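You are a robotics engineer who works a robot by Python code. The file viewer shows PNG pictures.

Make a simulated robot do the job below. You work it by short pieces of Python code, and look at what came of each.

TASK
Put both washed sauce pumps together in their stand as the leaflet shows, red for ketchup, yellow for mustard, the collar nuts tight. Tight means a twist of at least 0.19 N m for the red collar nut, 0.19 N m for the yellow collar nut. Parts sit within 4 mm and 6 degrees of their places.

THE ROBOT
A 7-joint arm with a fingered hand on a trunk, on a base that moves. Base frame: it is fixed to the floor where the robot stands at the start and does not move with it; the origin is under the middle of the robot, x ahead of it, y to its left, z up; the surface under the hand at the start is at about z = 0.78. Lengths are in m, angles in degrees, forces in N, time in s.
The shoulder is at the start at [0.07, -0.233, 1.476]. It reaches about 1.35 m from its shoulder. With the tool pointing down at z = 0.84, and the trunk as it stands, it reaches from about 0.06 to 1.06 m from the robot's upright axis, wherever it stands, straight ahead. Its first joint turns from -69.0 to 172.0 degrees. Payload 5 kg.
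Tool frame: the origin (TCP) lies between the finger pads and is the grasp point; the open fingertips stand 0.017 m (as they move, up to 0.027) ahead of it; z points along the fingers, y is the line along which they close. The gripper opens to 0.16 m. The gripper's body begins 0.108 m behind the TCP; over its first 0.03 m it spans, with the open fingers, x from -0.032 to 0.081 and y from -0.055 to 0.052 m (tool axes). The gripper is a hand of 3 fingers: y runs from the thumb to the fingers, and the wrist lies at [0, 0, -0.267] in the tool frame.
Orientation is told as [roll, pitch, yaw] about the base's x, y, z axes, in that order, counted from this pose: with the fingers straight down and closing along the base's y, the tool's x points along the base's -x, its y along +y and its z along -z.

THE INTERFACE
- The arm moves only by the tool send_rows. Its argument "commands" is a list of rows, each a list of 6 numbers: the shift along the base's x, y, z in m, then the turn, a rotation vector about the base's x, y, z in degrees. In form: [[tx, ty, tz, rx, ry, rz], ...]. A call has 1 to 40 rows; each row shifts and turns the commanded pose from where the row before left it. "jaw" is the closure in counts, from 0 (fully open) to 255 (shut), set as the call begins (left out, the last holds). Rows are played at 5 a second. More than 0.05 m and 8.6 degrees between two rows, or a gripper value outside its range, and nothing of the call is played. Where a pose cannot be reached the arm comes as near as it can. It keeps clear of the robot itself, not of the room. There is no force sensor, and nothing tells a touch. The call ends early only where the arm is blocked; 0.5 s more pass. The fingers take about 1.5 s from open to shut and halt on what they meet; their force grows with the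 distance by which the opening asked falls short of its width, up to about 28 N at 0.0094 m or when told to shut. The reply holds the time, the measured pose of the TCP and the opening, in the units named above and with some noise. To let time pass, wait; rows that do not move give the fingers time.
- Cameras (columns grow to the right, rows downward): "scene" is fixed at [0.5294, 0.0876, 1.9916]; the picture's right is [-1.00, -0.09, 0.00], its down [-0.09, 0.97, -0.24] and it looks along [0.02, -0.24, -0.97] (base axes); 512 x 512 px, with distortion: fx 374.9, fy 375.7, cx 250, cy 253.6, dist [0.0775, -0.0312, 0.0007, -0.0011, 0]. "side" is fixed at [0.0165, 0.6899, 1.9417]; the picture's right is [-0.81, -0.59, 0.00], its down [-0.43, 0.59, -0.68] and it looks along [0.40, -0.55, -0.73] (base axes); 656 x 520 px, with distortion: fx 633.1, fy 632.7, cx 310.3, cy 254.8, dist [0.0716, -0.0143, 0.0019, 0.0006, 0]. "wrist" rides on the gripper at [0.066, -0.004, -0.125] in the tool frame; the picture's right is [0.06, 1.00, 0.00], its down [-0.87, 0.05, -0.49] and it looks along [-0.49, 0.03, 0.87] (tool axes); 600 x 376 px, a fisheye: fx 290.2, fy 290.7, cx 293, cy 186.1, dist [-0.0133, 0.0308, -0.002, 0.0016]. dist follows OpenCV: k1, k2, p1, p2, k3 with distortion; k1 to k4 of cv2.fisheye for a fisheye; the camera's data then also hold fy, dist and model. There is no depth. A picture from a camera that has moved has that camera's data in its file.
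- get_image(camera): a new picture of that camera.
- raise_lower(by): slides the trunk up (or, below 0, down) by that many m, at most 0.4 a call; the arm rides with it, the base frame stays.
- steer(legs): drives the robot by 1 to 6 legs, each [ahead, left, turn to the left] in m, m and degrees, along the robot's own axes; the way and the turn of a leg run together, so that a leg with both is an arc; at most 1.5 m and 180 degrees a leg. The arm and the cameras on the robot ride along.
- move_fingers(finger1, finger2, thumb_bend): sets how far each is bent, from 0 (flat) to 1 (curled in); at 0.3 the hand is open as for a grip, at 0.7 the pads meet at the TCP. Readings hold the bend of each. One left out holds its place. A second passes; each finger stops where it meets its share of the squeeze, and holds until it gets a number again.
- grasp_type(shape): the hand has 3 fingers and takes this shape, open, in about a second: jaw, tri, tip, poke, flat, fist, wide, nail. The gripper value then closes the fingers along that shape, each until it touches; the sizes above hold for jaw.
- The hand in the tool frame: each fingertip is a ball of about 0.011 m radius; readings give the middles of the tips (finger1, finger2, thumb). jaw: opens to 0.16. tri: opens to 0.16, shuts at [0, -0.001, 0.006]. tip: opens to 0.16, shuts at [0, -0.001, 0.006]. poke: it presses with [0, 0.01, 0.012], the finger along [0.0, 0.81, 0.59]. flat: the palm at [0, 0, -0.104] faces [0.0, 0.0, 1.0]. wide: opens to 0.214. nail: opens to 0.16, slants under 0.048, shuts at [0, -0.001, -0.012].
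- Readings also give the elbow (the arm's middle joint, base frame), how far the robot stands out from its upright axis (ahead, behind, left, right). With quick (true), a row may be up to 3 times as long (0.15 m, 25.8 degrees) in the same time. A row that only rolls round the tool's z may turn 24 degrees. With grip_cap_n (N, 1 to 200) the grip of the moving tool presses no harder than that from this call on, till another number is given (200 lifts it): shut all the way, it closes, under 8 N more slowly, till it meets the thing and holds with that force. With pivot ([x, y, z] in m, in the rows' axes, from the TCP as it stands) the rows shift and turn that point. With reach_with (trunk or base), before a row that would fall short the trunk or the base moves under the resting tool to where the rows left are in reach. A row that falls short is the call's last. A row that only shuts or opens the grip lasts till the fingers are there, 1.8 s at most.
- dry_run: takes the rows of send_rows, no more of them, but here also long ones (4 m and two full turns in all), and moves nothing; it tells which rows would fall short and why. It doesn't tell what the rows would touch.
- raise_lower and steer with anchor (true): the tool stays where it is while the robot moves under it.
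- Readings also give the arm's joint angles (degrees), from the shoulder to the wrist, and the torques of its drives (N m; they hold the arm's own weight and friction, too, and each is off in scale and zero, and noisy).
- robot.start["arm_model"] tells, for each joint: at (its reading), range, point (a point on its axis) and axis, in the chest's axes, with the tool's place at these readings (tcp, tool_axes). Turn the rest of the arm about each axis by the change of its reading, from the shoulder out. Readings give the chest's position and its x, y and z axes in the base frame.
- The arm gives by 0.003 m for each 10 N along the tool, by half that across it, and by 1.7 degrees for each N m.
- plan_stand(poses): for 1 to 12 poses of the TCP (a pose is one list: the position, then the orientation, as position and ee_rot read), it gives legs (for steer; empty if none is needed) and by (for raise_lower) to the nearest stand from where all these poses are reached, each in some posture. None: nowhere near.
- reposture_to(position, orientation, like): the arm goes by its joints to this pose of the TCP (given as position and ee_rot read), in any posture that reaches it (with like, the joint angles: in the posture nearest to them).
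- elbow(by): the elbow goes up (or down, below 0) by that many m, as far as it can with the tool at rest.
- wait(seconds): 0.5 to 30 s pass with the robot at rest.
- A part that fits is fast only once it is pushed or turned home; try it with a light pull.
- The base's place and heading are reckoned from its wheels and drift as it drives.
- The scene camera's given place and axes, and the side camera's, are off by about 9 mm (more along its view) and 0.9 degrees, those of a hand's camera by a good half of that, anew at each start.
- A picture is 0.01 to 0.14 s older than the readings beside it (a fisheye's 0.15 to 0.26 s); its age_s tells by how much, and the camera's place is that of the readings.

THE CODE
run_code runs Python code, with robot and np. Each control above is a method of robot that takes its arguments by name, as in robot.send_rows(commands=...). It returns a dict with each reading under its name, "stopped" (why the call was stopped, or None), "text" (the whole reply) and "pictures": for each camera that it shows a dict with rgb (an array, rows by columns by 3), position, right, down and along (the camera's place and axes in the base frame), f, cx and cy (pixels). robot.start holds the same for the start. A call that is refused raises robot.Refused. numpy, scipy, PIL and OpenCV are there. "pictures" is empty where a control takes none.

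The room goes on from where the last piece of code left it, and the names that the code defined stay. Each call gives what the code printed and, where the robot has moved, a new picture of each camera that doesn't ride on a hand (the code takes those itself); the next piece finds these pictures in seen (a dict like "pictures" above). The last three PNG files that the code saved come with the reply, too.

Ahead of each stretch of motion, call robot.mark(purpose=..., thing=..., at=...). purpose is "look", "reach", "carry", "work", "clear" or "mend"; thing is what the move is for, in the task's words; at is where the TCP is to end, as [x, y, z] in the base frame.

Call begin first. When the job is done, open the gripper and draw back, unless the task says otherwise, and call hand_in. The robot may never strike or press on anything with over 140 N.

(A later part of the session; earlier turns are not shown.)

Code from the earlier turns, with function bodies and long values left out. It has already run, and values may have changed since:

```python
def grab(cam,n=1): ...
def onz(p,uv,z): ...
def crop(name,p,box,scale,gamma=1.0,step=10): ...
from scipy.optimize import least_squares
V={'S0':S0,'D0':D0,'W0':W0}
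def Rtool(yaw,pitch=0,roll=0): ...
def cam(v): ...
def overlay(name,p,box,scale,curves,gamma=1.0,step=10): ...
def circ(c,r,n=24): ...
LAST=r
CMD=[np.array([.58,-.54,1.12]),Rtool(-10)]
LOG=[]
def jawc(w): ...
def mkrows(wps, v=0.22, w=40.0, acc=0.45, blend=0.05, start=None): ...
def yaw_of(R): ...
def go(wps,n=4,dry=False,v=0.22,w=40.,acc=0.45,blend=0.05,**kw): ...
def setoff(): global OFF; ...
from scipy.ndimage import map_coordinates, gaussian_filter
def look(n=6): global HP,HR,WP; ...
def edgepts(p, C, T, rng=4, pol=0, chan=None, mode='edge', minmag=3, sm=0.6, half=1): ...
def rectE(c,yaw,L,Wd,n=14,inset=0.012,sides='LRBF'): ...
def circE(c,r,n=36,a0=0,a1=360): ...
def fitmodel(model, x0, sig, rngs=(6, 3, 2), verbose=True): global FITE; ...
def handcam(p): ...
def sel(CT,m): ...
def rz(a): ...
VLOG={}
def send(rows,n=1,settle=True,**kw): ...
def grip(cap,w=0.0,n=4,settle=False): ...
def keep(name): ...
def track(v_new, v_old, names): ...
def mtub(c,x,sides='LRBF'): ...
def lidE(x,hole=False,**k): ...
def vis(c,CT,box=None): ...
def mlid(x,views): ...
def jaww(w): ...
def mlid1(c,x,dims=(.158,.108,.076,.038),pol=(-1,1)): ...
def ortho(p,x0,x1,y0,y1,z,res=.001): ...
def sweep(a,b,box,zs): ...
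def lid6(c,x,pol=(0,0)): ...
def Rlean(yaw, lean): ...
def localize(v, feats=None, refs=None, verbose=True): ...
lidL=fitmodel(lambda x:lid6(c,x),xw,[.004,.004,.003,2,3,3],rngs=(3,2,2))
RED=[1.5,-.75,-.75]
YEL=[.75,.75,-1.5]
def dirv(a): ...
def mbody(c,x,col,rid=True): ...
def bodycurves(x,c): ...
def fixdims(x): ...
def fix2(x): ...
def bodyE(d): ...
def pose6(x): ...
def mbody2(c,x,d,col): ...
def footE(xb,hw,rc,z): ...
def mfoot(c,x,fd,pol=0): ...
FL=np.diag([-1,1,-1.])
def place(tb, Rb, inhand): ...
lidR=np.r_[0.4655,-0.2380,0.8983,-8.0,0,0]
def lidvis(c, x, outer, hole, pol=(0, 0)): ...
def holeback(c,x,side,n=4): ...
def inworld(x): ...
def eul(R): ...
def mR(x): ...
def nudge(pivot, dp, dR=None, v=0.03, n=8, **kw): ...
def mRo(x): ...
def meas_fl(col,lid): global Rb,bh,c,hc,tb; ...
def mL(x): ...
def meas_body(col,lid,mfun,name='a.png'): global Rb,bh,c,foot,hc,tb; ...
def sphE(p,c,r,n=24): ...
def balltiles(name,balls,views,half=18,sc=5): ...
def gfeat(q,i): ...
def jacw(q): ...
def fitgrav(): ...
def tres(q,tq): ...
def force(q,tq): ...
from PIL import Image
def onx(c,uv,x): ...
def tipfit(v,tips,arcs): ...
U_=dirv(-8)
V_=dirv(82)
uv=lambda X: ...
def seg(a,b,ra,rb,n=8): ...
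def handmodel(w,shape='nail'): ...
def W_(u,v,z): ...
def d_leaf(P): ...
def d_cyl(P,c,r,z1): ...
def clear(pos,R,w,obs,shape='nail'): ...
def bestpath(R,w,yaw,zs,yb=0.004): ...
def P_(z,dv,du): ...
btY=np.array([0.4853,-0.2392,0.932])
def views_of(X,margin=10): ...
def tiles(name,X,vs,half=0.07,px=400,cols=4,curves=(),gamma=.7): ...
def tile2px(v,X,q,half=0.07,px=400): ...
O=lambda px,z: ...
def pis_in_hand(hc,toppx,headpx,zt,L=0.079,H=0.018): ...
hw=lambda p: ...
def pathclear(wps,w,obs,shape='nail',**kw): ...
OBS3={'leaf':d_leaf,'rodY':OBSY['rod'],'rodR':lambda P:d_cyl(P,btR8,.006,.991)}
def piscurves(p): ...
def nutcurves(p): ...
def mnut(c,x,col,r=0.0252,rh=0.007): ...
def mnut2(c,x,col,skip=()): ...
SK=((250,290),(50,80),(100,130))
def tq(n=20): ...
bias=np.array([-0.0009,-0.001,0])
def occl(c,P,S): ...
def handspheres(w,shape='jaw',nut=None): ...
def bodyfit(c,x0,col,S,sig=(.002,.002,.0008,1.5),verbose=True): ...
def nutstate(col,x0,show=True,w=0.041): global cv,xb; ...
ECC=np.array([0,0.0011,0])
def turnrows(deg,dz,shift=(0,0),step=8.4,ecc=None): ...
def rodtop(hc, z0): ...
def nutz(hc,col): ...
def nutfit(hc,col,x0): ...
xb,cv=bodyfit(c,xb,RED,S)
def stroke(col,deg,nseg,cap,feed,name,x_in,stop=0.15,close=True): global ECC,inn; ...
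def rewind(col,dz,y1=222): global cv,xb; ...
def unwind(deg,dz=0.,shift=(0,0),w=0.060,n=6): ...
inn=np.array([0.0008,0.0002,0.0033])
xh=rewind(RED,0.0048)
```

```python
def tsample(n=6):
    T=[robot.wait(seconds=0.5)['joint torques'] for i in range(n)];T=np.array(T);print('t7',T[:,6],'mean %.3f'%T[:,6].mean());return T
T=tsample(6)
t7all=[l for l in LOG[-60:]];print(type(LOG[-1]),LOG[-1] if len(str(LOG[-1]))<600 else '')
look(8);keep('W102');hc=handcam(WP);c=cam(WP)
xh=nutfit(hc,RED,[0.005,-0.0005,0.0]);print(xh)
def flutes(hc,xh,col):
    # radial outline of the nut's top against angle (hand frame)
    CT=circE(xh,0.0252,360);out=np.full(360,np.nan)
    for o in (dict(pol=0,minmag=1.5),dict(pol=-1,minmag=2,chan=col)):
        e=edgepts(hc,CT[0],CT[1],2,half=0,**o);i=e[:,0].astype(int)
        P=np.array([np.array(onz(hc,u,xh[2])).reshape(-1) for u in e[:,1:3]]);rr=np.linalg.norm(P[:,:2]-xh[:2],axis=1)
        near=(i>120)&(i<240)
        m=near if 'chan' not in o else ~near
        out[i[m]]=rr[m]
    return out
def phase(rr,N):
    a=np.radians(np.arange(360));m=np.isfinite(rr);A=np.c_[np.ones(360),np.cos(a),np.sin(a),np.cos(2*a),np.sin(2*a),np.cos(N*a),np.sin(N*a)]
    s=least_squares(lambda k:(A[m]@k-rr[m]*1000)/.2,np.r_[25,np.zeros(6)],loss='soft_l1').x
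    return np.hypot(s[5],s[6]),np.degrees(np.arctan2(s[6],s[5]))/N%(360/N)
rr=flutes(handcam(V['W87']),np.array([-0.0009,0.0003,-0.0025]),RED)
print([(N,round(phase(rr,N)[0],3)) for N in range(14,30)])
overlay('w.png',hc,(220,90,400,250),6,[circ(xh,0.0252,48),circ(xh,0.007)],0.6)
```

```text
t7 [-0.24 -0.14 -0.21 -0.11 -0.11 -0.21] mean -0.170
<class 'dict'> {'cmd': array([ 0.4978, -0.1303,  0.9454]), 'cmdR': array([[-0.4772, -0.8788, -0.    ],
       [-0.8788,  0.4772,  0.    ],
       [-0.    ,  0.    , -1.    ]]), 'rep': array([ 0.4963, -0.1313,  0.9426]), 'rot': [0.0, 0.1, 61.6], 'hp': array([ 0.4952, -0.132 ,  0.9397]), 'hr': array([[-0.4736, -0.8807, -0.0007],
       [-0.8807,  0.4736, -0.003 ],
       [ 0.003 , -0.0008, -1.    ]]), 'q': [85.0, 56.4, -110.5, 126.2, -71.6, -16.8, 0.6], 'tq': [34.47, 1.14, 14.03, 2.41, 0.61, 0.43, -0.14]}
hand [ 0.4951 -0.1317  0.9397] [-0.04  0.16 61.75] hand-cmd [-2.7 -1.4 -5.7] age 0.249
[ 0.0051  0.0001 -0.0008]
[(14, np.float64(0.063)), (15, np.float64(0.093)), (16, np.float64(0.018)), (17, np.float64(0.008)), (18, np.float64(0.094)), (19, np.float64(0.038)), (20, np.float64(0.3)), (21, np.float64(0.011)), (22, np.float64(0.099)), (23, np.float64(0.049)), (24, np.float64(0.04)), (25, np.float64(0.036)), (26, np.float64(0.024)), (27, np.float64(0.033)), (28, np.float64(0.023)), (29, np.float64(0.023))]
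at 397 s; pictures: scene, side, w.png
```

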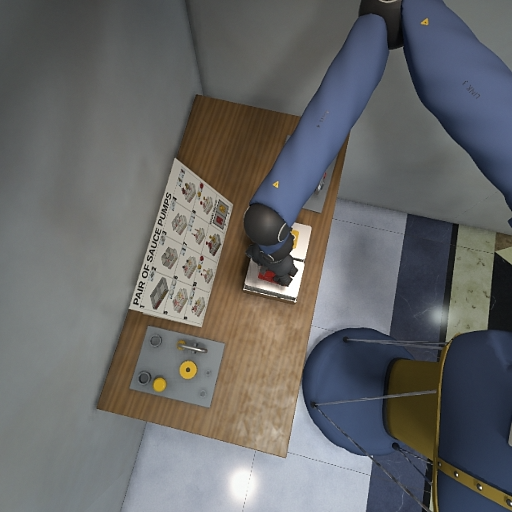

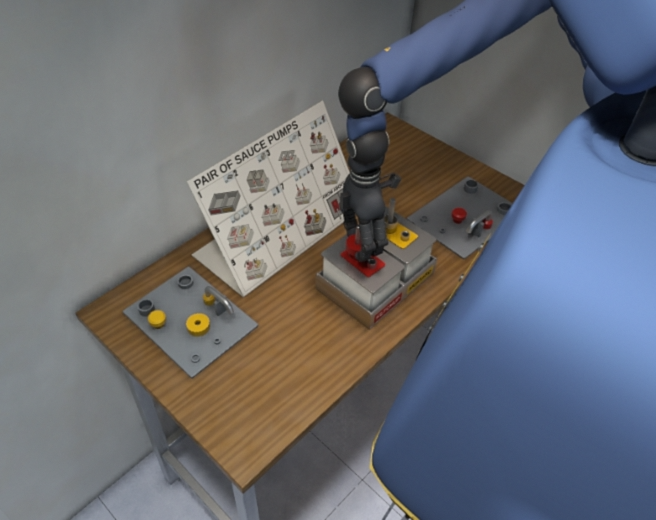

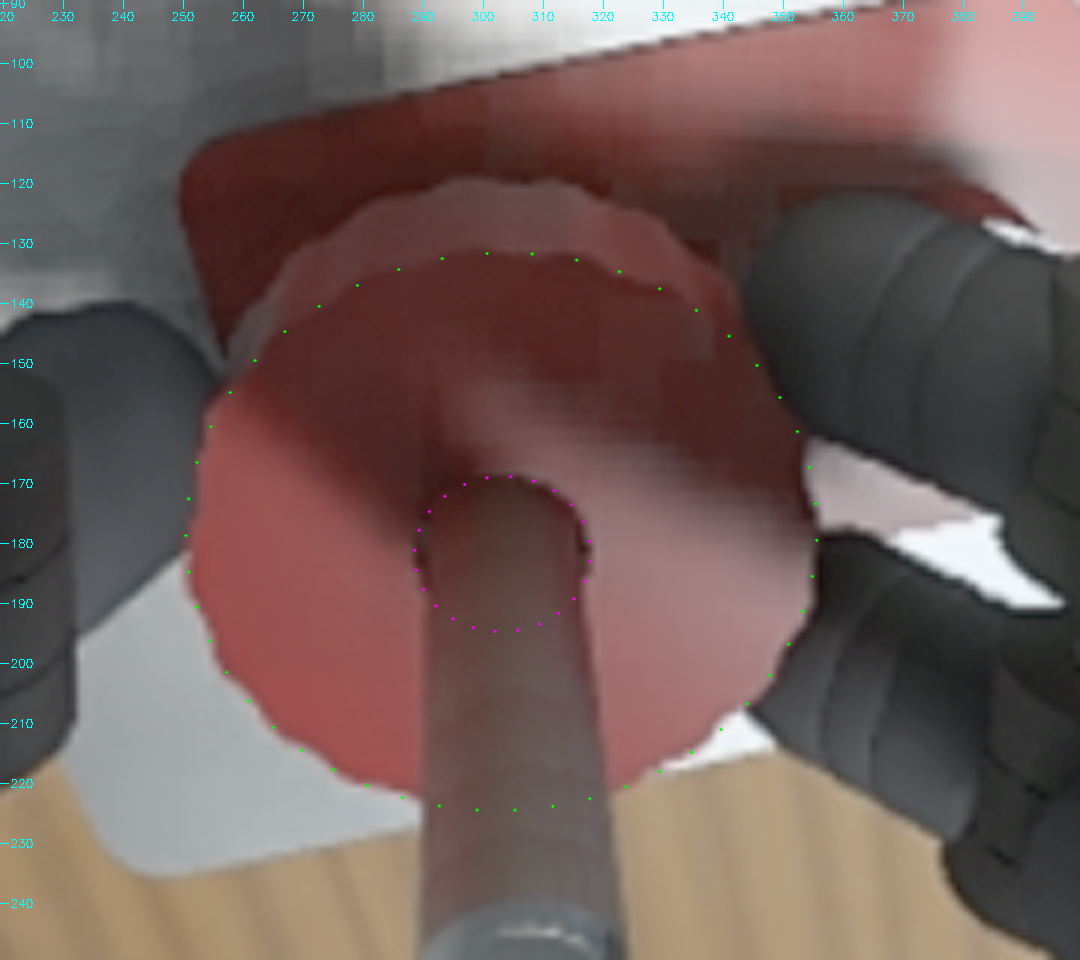

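```python
for v,x0 in (('W87',(-.9,.3,-2.5)),('W92',(-.9,.3,-2.5)),('W93',(-.9,.3,-1.5)),('W94',(-.9,.3,-1)),('W95',(-.9,.3,-1)),('W96',(0,-.6,2.6)),('W97_0',(.2,-1,2.9)),('W97_1',(.7,0,2.6)),('W97_2',(.6,-.3,2.7)),('W98',(.5,0,2.1)),('W99_0',(1.8,.5,2.8)),('W99_1',(1.4,.4,3.5)),('W100',(.4,0,-.6)),('W101_0',(.5,0,-1)),('W102',(5,0,-.8))):
    h=handcam(V[v]);x=nutfit(h,RED,np.array(x0)/1000);A,ph=phase(flutes(h,x,RED),20);yw_=VLOG[v][1][2]
    print(v,(x*1000).round(1),'amp %.2f phase hand %.1f world %.1f'%(A,ph,(ph+yw_)%18),yw_)
```

```text
W87 [-0.6  0.3 -2.8] amp 0.30 phase hand 7.2 world 7.1 89.9
W92 [-0.7  0.5 -2.4] amp 0.22 phase hand 7.3 world 13.2 -138.1
W93 [-0.5  0.4 -1.7] amp 0.32 phase hand 7.8 world 14.0 132.2
W94 [ 0.1  0.6 -2.1] amp 0.25 phase hand 7.7 world 7.1 17.4
W95 [-0.5  0.7 -0.6] amp 0.26 phase hand 7.1 world 17.5 -97.6
W96 [-0.2 -0.6  2.7] amp 0.28 phase hand 10.6 world 16.9 -137.7
W97_0 [ 0.1 -1.1  2.9] amp 0.29 phase hand 11.7 world 1.0 115.3
W97_1 [ 0.7 -0.1  2.6] amp 0.27 phase hand 11.8 world 2.0 8.2
W97_2 [ 0.6 -0.3  2.7] amp 0.31 phase hand 11.6 world 2.8 -98.8
W98 [ 0.5 -0.1  2.2] amp 0.25 phase hand 14.2 world 2.4 -137.8
W99_0 [1.8 0.5 2.9] amp 0.31 phase hand 1.8 world 9.4 61.6
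W99_1 [1.4 0.3 3.6] amp 0.29 phase hand 2.6 world 11.6 -99.0
W100 [ 0.4 -0.1 -0.6] amp 0.31 phase hand 5.2 world 11.3 -137.9
W101_0 [ 0.5 -0.1 -1. ] amp 0.28 phase hand 5.4 world 3.0 141.6
W102 [ 5.   0.1 -0.7] amp 0.31 phase hand 10.3 world 17.9 61.6
at 397 s; pictures: none, as the robot has not moved
```

```python
nw=hw(xh)-rz(yaw_of(CMD[1]))@bias   # true nut top centre
print(nw)
y1=24
want=np.array([-0.0003,0.0,0.0015])     # nut in hand
tgt=nw+rz(y1)@bias-rz(y1)@want
OFF=np.array([-0.0008,-0.0008,-0.005])
rows=np.r_[[[0]*6],mkrows([(tgt-OFF,Rtool(y1))],v=0.03,w=41)]
r=send(rows,6,jaw=jawc(0.060))
c=cam(WP);hc=handcam(WP);xh=nutfit(hc,RED,want);keep('W103')
S=handspheres(0.06,'jaw',hw(xh));xb,cv=bodyfit(c,xb,RED,S,verbose=False)
A,ph=phase(flutes(hc,xh,RED),20)
print('nut in hand',(xh*1000).round(1),'over barrel %.1f'%((hw(xh)-xb[:3])[2]*1000),'body',xb.round(4),'phase',(ph+LAST['ee_rot'][2])%18)
overlay('w.png',c,(180,40,420,250),4.5,cv+[circ(hw(xh),0.0252,48)],0.6)
T0=tsample(4)
```

```text
[ 0.4971 -0.1259  0.9389]
t 399.8 hand [ 0.4956 -0.1283  0.937 ] [-0.07  0.32 23.76] | hand-cmd [-2.1 -2.  -5.4] rep-cmd [ 0.1  0.1 -2.9] [0.1, 0.3, 23.8] grip 0.0605
   q [84.2, 56.0, -109.9, 126.0, -71.8, -17.1, 38.7] tq [33.86, 2.17, 13.93, 1.37, -0.22, 0.22, -0.27] elbow wall 0.294 
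nut in hand [ 2.1 -0.9  1.9] over barrel 6.7 body [  0.4972  -0.1286   0.9322 168.6514] phase 0.08397889471659425
t7 [-0.36 -0.31 -0.34 -0.33] mean -0.335
at 402 s; pictures: scene, side, w.png
```

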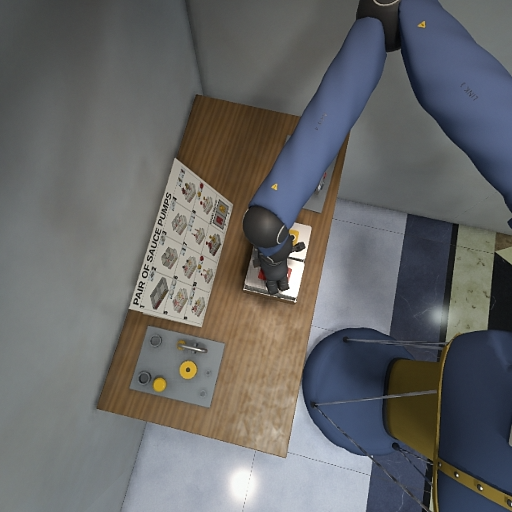

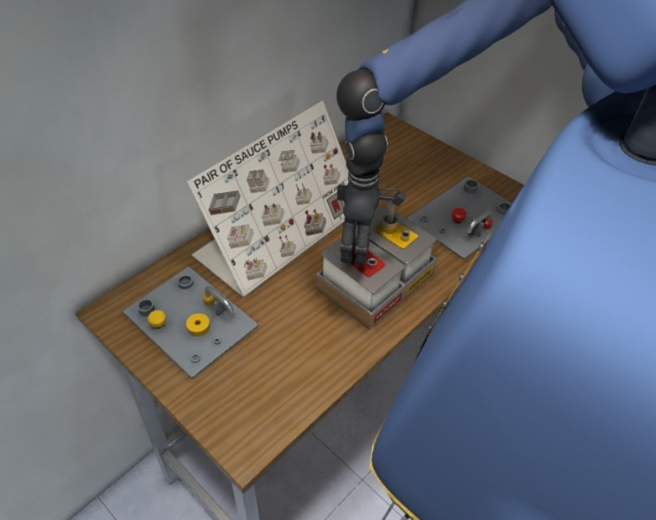

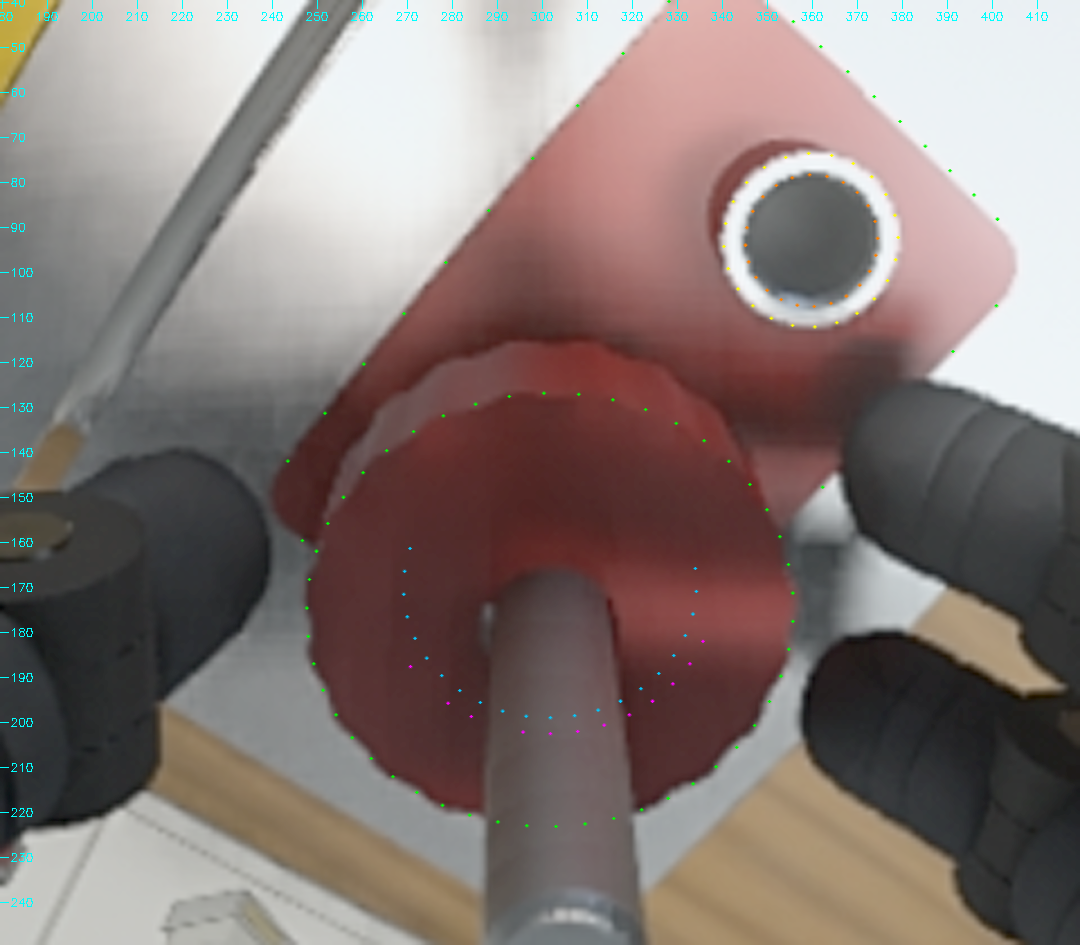

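```python
def tighten_step(col,deg,ns=3):
    global xb,cv
    r=send(turnrows(deg,-0.003*abs(deg)/360,step=4),6)
    T=[LAST['joint torques'][6]]+[robot.wait(seconds=0.5)['joint torques'][6] for i in range(ns-1)]
    c=cam(WP);hc=handcam(WP);xh=nutfit(hc,col,inn);A,ph=phase(flutes(hc,xh,col),20)
    S=handspheres(0.04,'jaw',hw(xh));xb,cv=bodyfit(c,xb,col,S,verbose=False)
    ye=eul(HR@FL)[2] if False else np.degrees(np.arctan2(-HR[1,0],-HR[0,0]))
    print('   twist %.3f'%(np.mean(T)+0.32),np.round(T,2),'nut',(xh*1000).round(1),'phase hand %.1f'%ph,'hand yaw %.1f'%ye,'body',xb.round(4),'over %.1f'%((hw(xh)-xb[:3])[2]*1000))
    return np.mean(T)+0.32,xh,ph
d=rz(24)@np.array([0.002,-0.0007,0])
r=send([np.r_[d,0,0,0]],1,settle=False)
r=send([[0]*6],6,jaw=255,grip_cap_n=28)
hc=handcam(WP);inn=nutfit(hc,RED,[0,0,0.002]);ECC=np.r_[(inn-bias)[:2],0];print(inn,phase(flutes(hc,inn,RED),20),LAST['fingertips'])
for i in range(3):
    tw,xh,ph=tighten_step(RED,-8)
    if tw>0.28: break
c=cam(WP);keep('W104')
overlay('w.png',c,(180,20,440,250),4.2,cv+[circ(hw(xh),0.0252,48)],0.6)
```

```text
t 402.5 hand [ 0.4987 -0.1285  0.9356] [-0.23  0.39 23.79] | hand-cmd [-1.1 -2.4 -6.8] rep-cmd [-0.  -0.5 -3.7] [0.1, 0.3, 23.8] grip 0.0606
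   q [84.2, 55.8, -109.8, 125.8, -71.8, -17.0, 38.7] tq [34.27, 3.04, 13.07, 1.56, -0.21, 0.34, -0.46] elbow wall 0.294 
t 404.3 hand [ 0.4987 -0.129   0.9372] [-0.06  0.4  23.66] | hand-cmd [-1.1 -2.9 -5.2] rep-cmd [-0.4  0.  -4.1] [0.1, 0.2, 23.7] grip 0.0413
   q [84.2, 55.9, -109.8, 125.7, -71.7, -16.9, 38.7] tq [35.41, 2.8, 14.02, 1.98, -0.13, 0.22, -0.45] elbow wall 0.293 
[-0.0002 -0.0004  0.0024] (np.float64(0.31182901479461594), np.float64(12.442884062854036)) [[0.0146, 0.028, 0.0069], [-0.0152, 0.0269, 0.0066], [0.0005, -0.0333, 0.0035]]
t 405.5 hand [ 0.4986 -0.1272  0.9372] [ 0.29 -0.04 16.31] | hand-cmd [-1.1 -1.2 -5.2] rep-cmd [-0.8  0.3 -4.1] [0.2, -0.1, 16.4] grip 0.0408
   q [83.6, 56.3, -109.2, 125.8, -71.7, -17.1, 45.6] tq [34.66, 4.08, 14.33, 1.77, -0.01, 0.21, 0.02] elbow wall 0.291 
   twist 0.397 [0.02 0.11 0.1 ] nut [ 0.1 -0.6  2.4] phase hand 15.7 hand yaw 16.3 body [  0.4982  -0.128    0.9328 167.2694] over 6.8
at 407 s; pictures: scene, side, w.png
```

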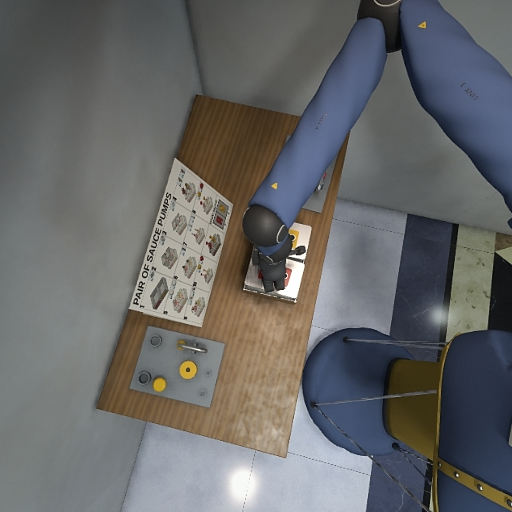

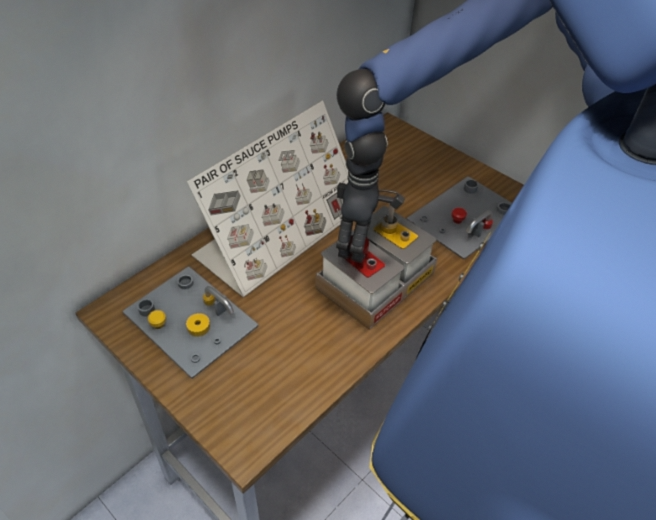

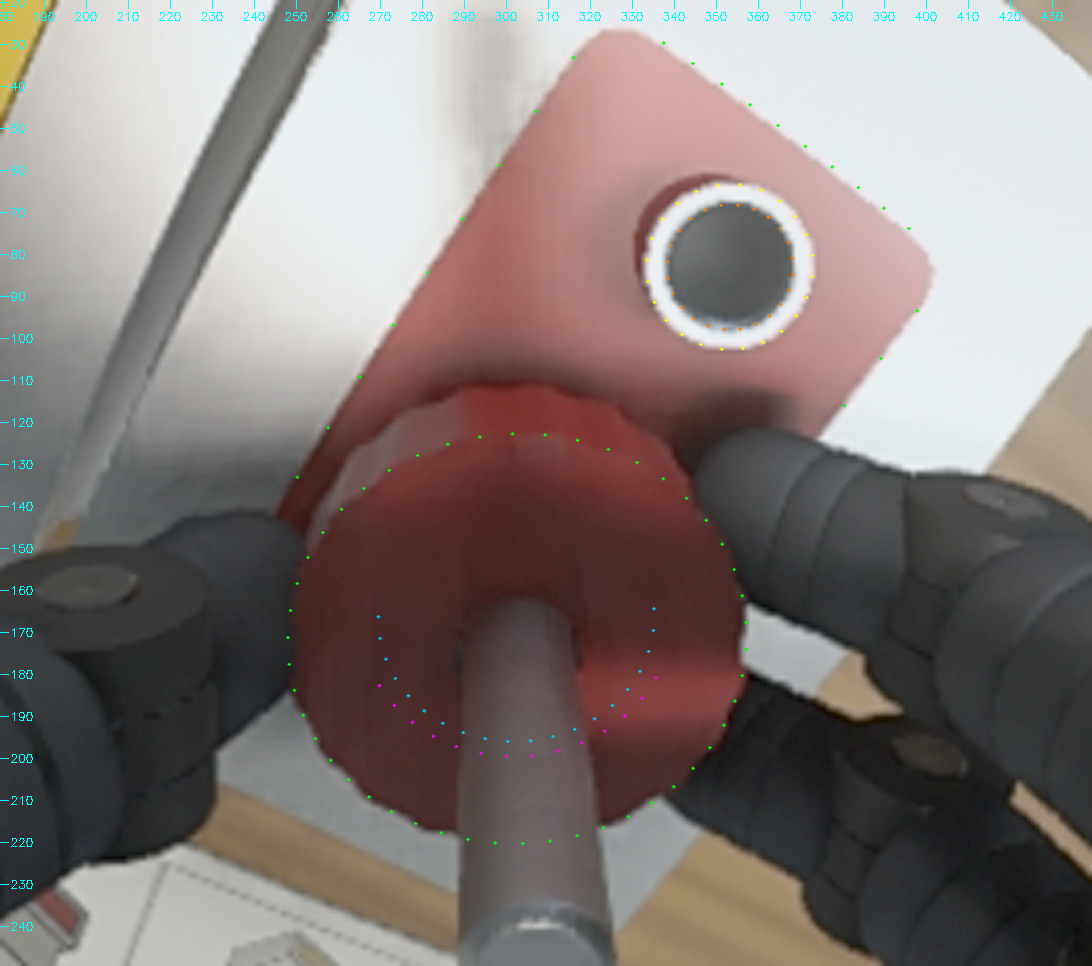

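```python
tw,xh,ph=tighten_step(RED,7.0)
c=cam(WP);keep('W105')
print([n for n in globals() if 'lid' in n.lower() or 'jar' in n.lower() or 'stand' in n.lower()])
overlay('w.png',c,(100,0,520,300),3,cv+[circ(hw(xh),0.0252,48)],0.6)
```

```text
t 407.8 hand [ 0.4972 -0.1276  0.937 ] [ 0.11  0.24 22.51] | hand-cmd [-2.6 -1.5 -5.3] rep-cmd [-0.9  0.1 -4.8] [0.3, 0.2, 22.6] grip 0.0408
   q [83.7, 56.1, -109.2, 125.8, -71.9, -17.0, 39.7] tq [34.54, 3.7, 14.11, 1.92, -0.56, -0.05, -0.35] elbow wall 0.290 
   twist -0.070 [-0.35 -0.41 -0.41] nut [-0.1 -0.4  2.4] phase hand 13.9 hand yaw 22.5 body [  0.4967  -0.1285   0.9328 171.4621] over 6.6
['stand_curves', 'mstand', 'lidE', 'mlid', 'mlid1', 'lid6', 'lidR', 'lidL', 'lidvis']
at 409 s; pictures: scene, side, w.png
```

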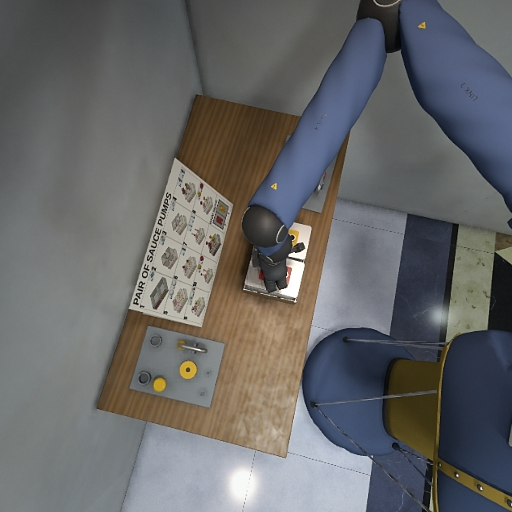

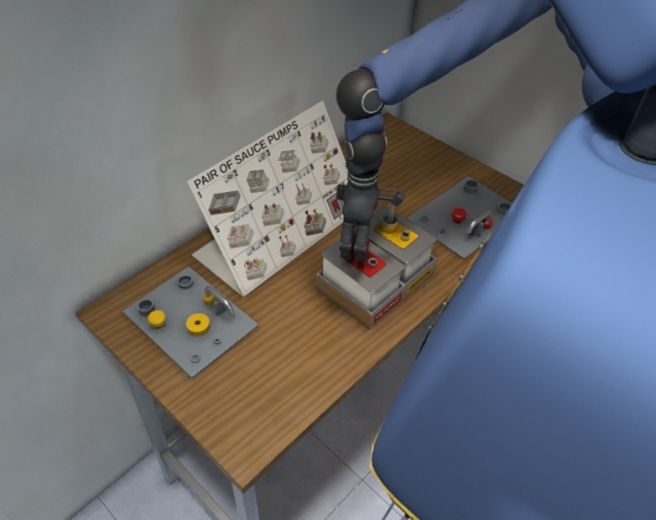

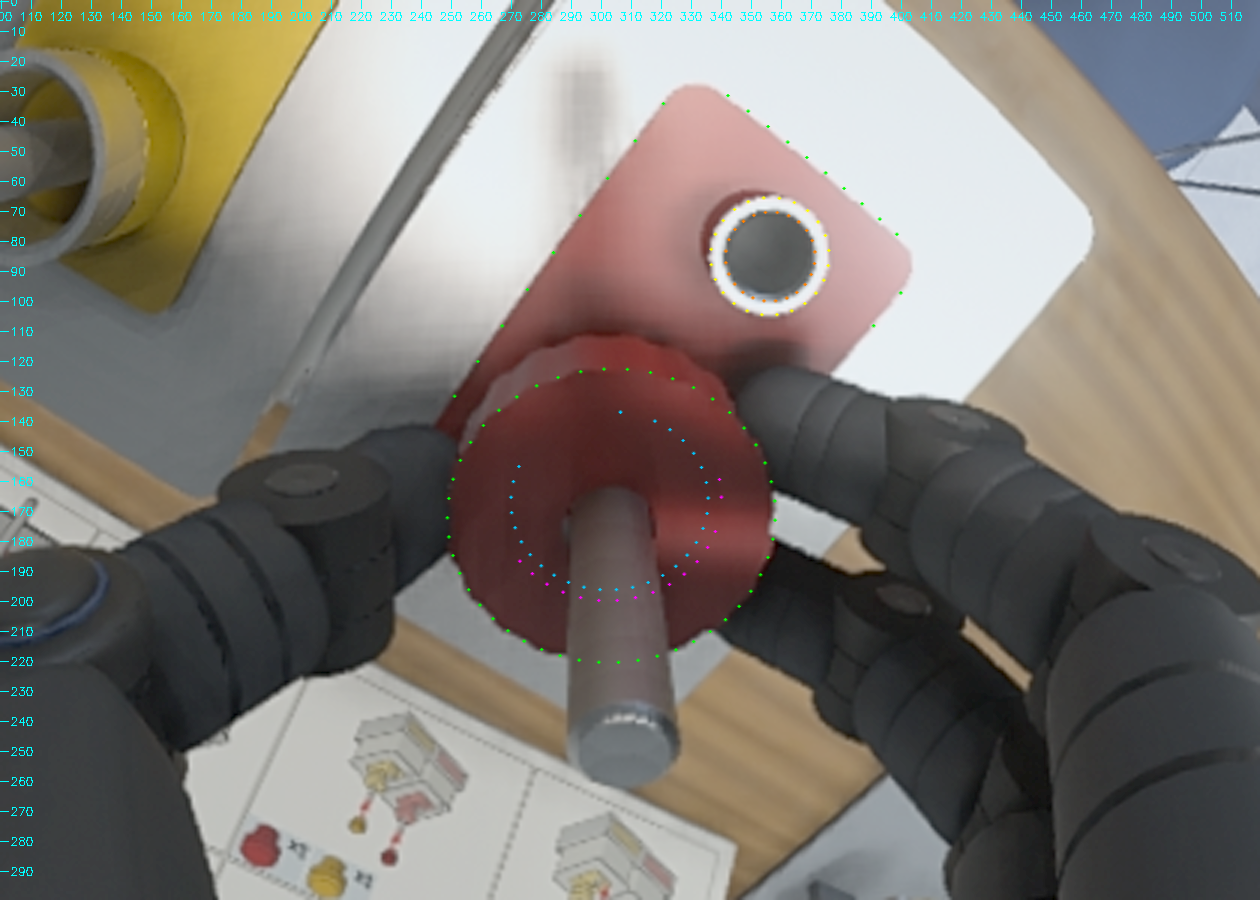

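```python
print(lidL,lidR)
S=handspheres(0.04,'jaw',hw(xh))
xy,cvy=bodyfit(c,np.r_[btY+[-.001,-.001,0],171.8],YEL,S)
print('red-yellow now',(xb[:3]-xy[:3])*1000,'before',(np.array([0.5013,-0.1263])-[0.4852,-0.2395])*1000)
```

```text
[ 0.4811 -0.1255  0.8983 -7.8309 -0.2939  0.0092] [ 0.4655 -0.238   0.8983 -8.      0.      0.    ]
fit [  0.4844  -0.2431   0.9272 171.2702] n [14, 18, 30, 0, 0] med res 0.86 sd [0.0002 0.0003 0.0005 0.3356]
red-yellow now [ 12.318  114.6504   5.6037] before [ 16.1 113.2]
at 409 s; pictures: none, as the robot has not moved
```

```python
D2=grab('side',12);cs=cam(D2);c1=cam('D1')
a=crop(None,c1,(305,215,445,335),6,0.8);b=crop(None,cs,(305,215,445,335),6,0.8)
Image.fromarray(np.hstack([a,b])).save('w.png')
def lidfit(c,x0,sides,S=None,sig=(.003,.003,1e-5,2)):
    CT=rectE(x0[:3],x0[3],.158,.108,inset=.014,sides=sides);m=np.ones(len(CT[0]),bool) if S is None else ~occl(c,CT[0],S)
    return fitmodel(lambda x:[(c,*sel(rectE(x[:3],x[3],.158,.108,inset=.014,sides=sides),m),dict(pol=0,minmag=3))],x0[:4],sig,rngs=(2,1.5))
def shift(p1,p2,box):
    x0,y0,x1,y1=box;A=p1['rgb'].astype(np.float32).mean(2);B=p2['rgb'].astype(np.float32).mean(2)
    Y,X=np.mgrid[y0:y1,x0:x1]
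    def f(k): return (k[2]*map_coordinates(B,[Y+k[1],X+k[0]],order=3)+k[3]-A[y0:y1,x0:x1]).ravel()/3
    return least_squares(f,[0,0,1,0],loss='soft_l1').x[:2]
for nm,box,z in (('stand front-left corner',(362,314,386,330),0.78),('lid front-left corner',(361,286,380,298),0.898),('flange front',(364,268,382,280),0.9),('lid back-left',(318,246,330,258),0.898),('yellow flange',(392,236,422,252),0.9),('yellow lid front',(396,256,414,270),0.898)):
    d=shift(c1,cs,box);u=np.array([(box[0]+box[2])/2,(box[1]+box[3])/2]);w=np.array(onz(cs,u+d,z)).reshape(-1)-np.array(onz(cs,u,z)).reshape(-1)
    print(nm,d.round(2),'-> u,v mm',round(w@U_*1000,1),round(w@V_*1000,1))
```

```text
stand front-left corner [-0.    0.02] -> u,v mm -0.0 0.0
lid front-left corner [-0.53  0.91] -> u,v mm -0.8 2.6
flange front [0.28 0.43] -> u,v mm -1.2 0.5
lid back-left [-0.   -0.01] -> u,v mm 0.0 -0.0
yellow flange [0. 0.] -> u,v mm -0.0 0.0
yellow lid front [0.17 0.31] -> u,v mm -0.8 0.4
at 409 s; pictures: w.png
```

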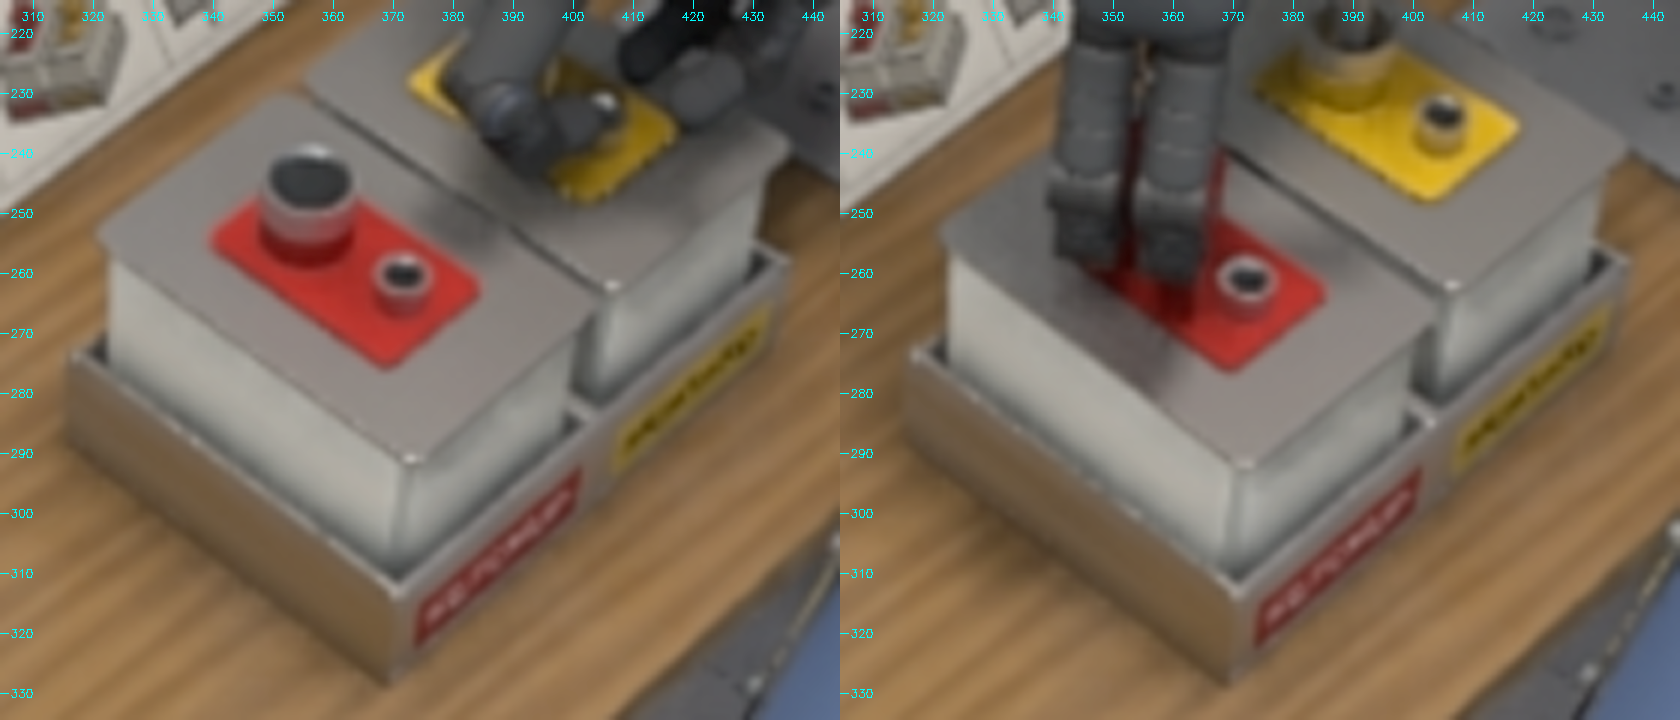

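```python
robot.mark(purpose="clear",thing="red collar nut",at=[0.498,-0.127,1.03])
r=send([[0]*6],6,jaw=jawc(0.064))
c=cam(WP);hc=handcam(WP);xh=nutfit(hc,RED,inn);keep('W106')
S=handspheres(0.064,'jaw',hw(xh));xb,cv=bodyfit(c,xb,RED,S,verbose=False);A,ph=phase(flutes(hc,xh,RED),20)
print('released: over barrel %.1f'%((hw(xh)-xb[:3])[2]*1000),'body',xb.round(4),'nut-body phase',ph+np.degrees(np.arctan2(-HR[1,0],-HR[0,0]))-xb[3])
bodyR8=xb.copy();bodyR8[:3]-=rz(22.5)@bias
OFF=np.array([-0.001,-0.001,-0.0045]);p0=HP.copy()
nutY=np.array([0.7113,0.1716,0.802]);yw=82
tg=nutY.copy();tg[2]=0.838
r=go([(p0+[0,0,0.06],23,0.12),(p0+[0.004,0.008,0.10],26)],n=1,settle=False,dry=True)
wps=[(p0+[0,0,0.06],23,0.12),(p0+[0.004,0.008,0.10],26),((0.62,0.14,1.0),68),(tg+[0,0.002,0.07],yw),(tg,yw,0.1)]
print(pathclear(wps,0.064,OBS3,'jaw'))
robot.mark(purpose="reach",thing="yellow collar nut",at=[0.711,0.172,0.805])
r=go(wps,n=8)
keep('W107');c=cam('W107')
xn=fitmodel(lambda x:mnut(c,x,YEL),nutY,[.003,.003,.002])
overlay('w.png',c,(0,0,600,376),2.4,[circ(xn,0.0252,48),circ(xn,0.007)],0.7,step=50)
```

```text
t 410.4 hand [ 0.4972 -0.1278  0.9375] [ 0.    0.26 22.62] | hand-cmd [-2.7 -1.7 -4.8] rep-cmd [-0.9 -0.2 -4.3] [0.0, 0.1, 22.6] grip 0.0638
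   q [83.7, 56.1, -109.2, 125.8, -72.0, -17.1, 39.7] tq [34.31, 2.55, 13.13, 1.87, -0.05, 0.2, -0.34] elbow wall 0.291 
released: over barrel 6.9 body [  0.4966  -0.1285   0.9324 171.3897] nut-body phase -135.04672987632335
6 rows every row is in reach
fingertips at the last pose, as now bent (base frame): [[0.469, -0.087, 1.032], [0.496, -0.075, 1.032], [0.52, -0.159, 1.034]]
{'leaf': 74.7, 'rodY': 58.8, 'rodR': 24.9}
t 415.0 hand [0.7114 0.1706 0.8378] [-0.03  0.06 81.88] | hand-cmd [-0.9 -2.  -4.7] rep-cmd [-1.7 -0.1 -2.5] [0.0, -0.1, 81.9] grip 0.0639
   q [85.5, 14.1, -118.5, 90.9, -60.5, -5.1, -10.6] tq [52.27, 0.22, 14.42, -0.74, -0.09, 0.08, -0.19] elbow wall 0.646 
fit [0.7119 0.1722 0.8026] n [72, 24] med res 0.28 sd [0.     0.0001 0.0003]
at 415 s; pictures: scene, side, w.png
```

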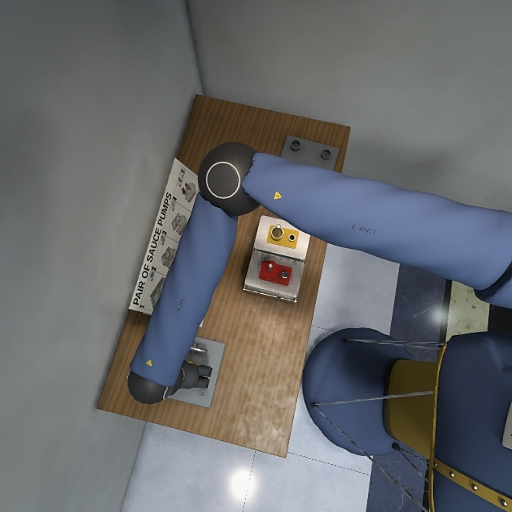

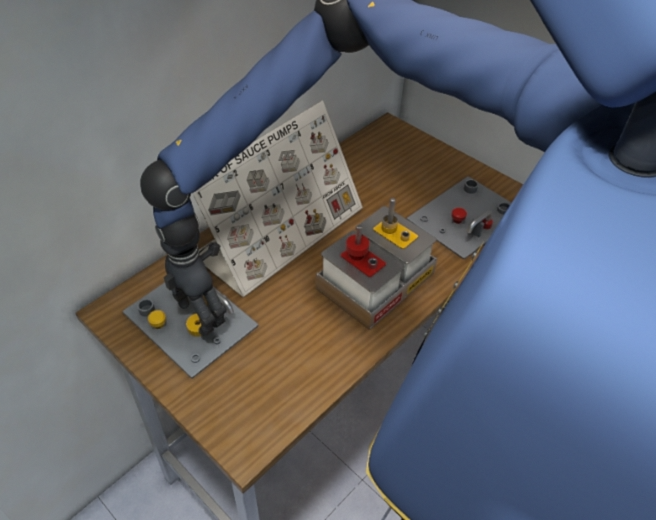

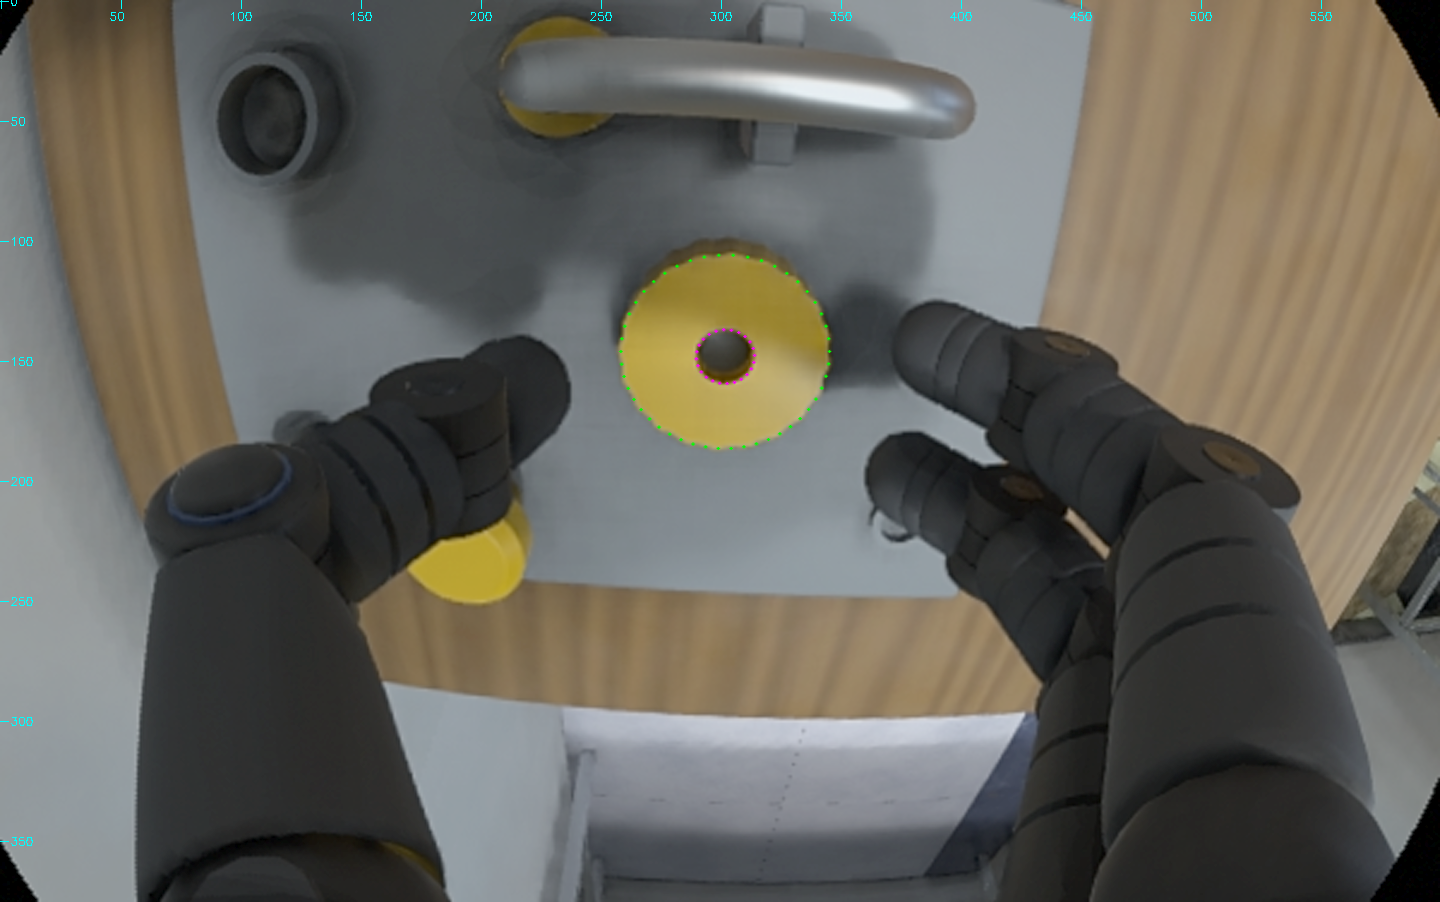

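```python
setoff()
tg=xn-rz(yw)@np.array([-0.0005,0.0,-0.0018])
r=go([(tg,yw,0.05)],n=6,acc=0.25)
keep('W108');hc=handcam(WP)
xh=fitmodel(lambda x:mnut(hc,x,YEL),[0,0,0.8026-HP[2]],[.003,.003,.002])
assert np.linalg.norm(xh[:2])<0.003 and xh[2]>-0.0035
r=send([[0]*6],1,settle=False,jaw=255,grip_cap_n=14)
print(LAST['fingertips'],LAST['grip_width'])
assert 0.038<LAST['grip_width']<0.045
robot.mark(purpose="carry",thing="yellow collar nut",at=[0.484,-0.240,0.948])
r=send(mkrows([(CMD[0]+[0,0,0.012],CMD[1],0.03),(CMD[0]+[0,0,0.035],CMD[1],0.08)],acc=.25),8)
keep('W109');hc=handcam(WP)
xh5=fitmodel(lambda x:mnut2(hc,x,YEL,SK),np.r_[xh,0,0],[.003,.003,.002,3,3])
overlay('w.png',hc,(220,90,400,250),6,[circ(xh5[:3],0.0252,48),circ(xh5[:3],0.007)],0.6)
```

```text
t 416.7 hand [0.7124 0.174  0.805 ] [ 0.11  0.07 81.93] | hand-cmd [-0.5 -0.8 -4. ] rep-cmd [-1.  -0.4 -1.9] [0.2, 0.0, 81.9] grip 0.0642
   q [83.1, 13.1, -119.1, 87.8, -59.2, -5.7, -12.3] tq [50.3, -0.19, 13.39, -2.07, -0.04, 0.02, -0.25] elbow wall 0.658 
fit [-0.0009  0.0014 -0.003 ] n [72, 24] med res 0.30 sd [0.0001 0.     0.0002]
t 418.2 hand [0.7136 0.1732 0.8055] [ 0.14  0.03 81.91] | hand-cmd [ 0.7 -1.6 -3.6] rep-cmd [-0.9 -0.3 -2.3] [0.1, -0.1, 81.9] grip 0.043
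   q [83.1, 13.1, -119.1, 87.9, -59.1, -5.8, -12.3] tq [49.73, -0.14, 14.06, -1.19, -0.03, 0.47, -0.31] elbow wall 0.653 
[[0.0145, 0.0317, 0.0056], [-0.0152, 0.0306, 0.0056], [-0.0003, -0.0315, 0.0038]] 0.043
t 420.2 hand [0.7125 0.1722 0.8382] [-0.12  0.08 81.89] | hand-cmd [-0.4 -2.6 -5.8] rep-cmd [ 0.6 -1.7 -3.6] [0.1, -0.1, 81.9] grip 0.0411
   q [85.4, 13.9, -118.4, 90.5, -60.6, -5.0, -10.7] tq [51.81, -0.01, 15.07, -2.48, -0.09, 0.15, -0.4] elbow wall 0.646 
fit [-0.0009  0.0022 -0.003  -0.8182 -0.8208] n [27, 22, 12] med res 0.30 sd [0.0002 0.0001 0.0004 0.6125 0.637 ]
at 420 s; pictures: scene, side, w.png
```

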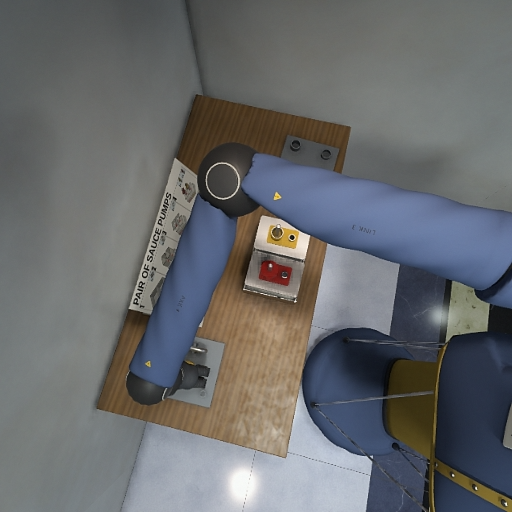

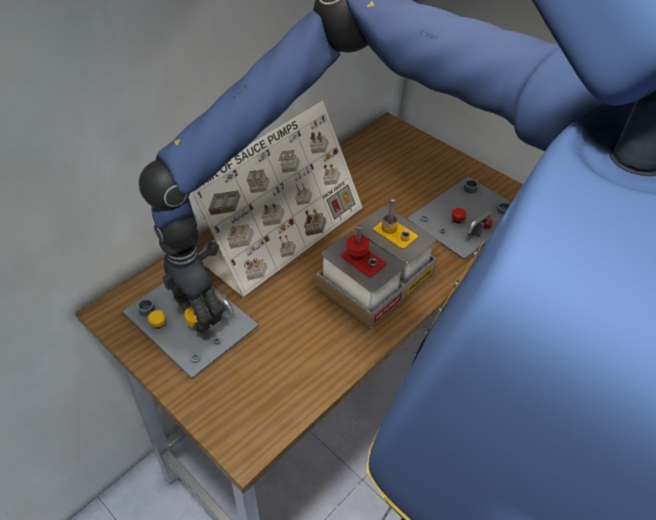

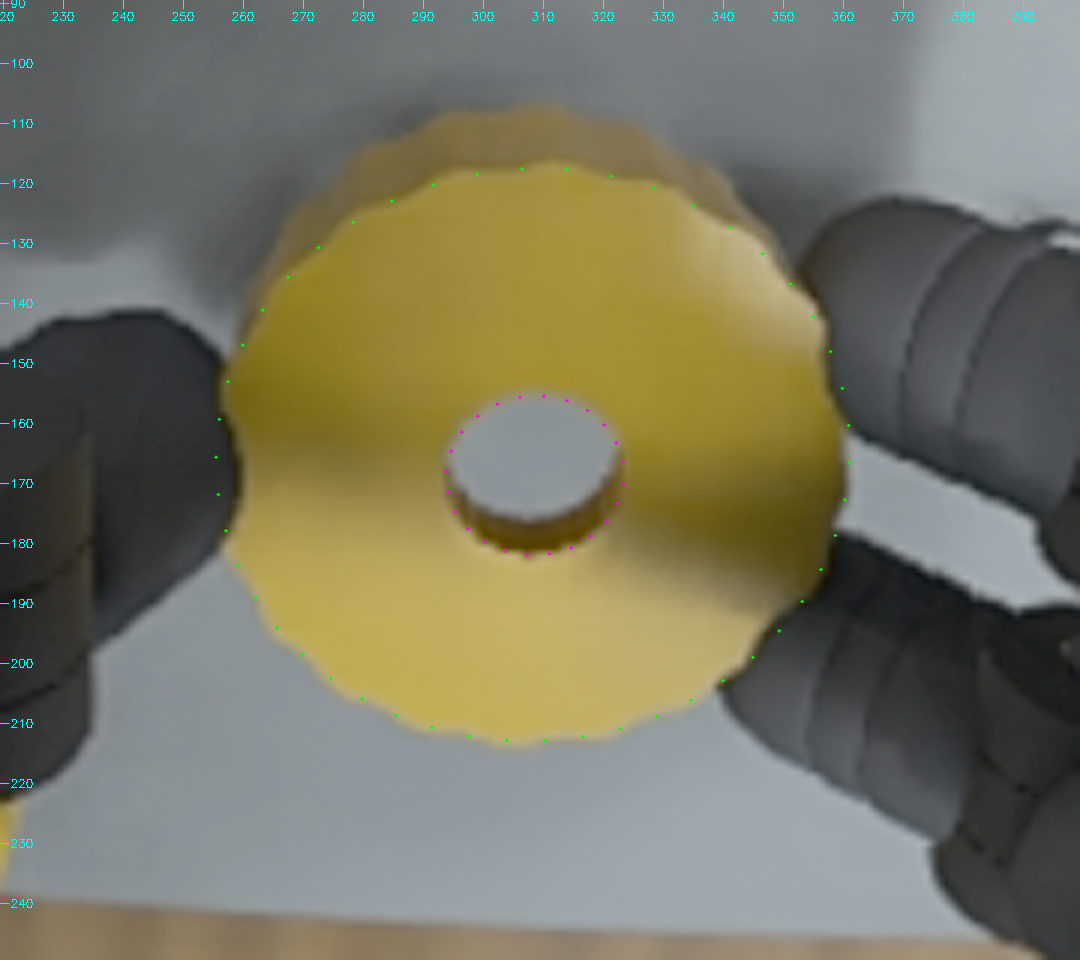

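```python
inn=np.array([-0.0009,0.0022,-0.003])
btYt=np.array([0.4843,-0.2402,0.932])
yw=210
ax=btYt+rz(yw)@bias
OFF=np.array([-0.0005,-0.0012,-0.0035])
tg=ax-rz(yw)@inn;tg[2]=1.0165
wps=[((0.70,0.175,0.94),95,0.15),((0.59,0.02,1.045),150),(tg+[0.006,0.02,0.03],yw-4),(tg,yw,0.06)]
print(pathclear(wps,0.041,OBS3,'jaw'))
r=go(wps,n=8,v=0.2,acc=0.3,w=41)
print(LAST['fingertips'],LAST['grip_width'])
keep('W110');c=cam('W110');hc=handcam(WP)
xh=nutfit(hc,YEL,inn);print(xh)
S=handspheres(0.041,'jaw',hw(inn));xb,cv=bodyfit(c,np.r_[ax,171.8],YEL,S)
print('diff',(xb[:3]-hw(inn))*1000)
overlay('w.png',c,(220,30,400,230),5.5,cv+[circ(xb[:3]+[0,0,0.058],0.0058)],0.6)
```

```text
{'leaf': 78.2, 'rodY': 65.7, 'rodR': 38.2}
t 425.6 hand [ 0.4838 -0.237   1.0138] [  -0.16   -0.06 -149.99] | hand-cmd [ 0.6 -0.8 -6.2] rep-cmd [-0.6 -0.4 -4.6] [-0.1, -0.2, -150.2] grip 0.041
   q [109.2, 66.5, -128.6, 128.4, -69.1, -6.9, -157.2] tq [29.52, -10.08, 13.85, -1.43, -0.14, 0.26, -0.15] elbow wall 0.230 
[[0.0145, 0.0317, 0.0056], [-0.0152, 0.0306, 0.0056], [0.0007, -0.0313, 0.0038]] 0.041
[-0.0009  0.0022 -0.0034]
fit [  0.4847  -0.2392   0.9284 171.9672] n [21, 12, 9] med res 0.10 sd [0.0002 0.0002 0.0012 0.1791]
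diff [ -0.9384  -0.7255 -82.3842]
at 426 s; pictures: scene, side, w.png
```

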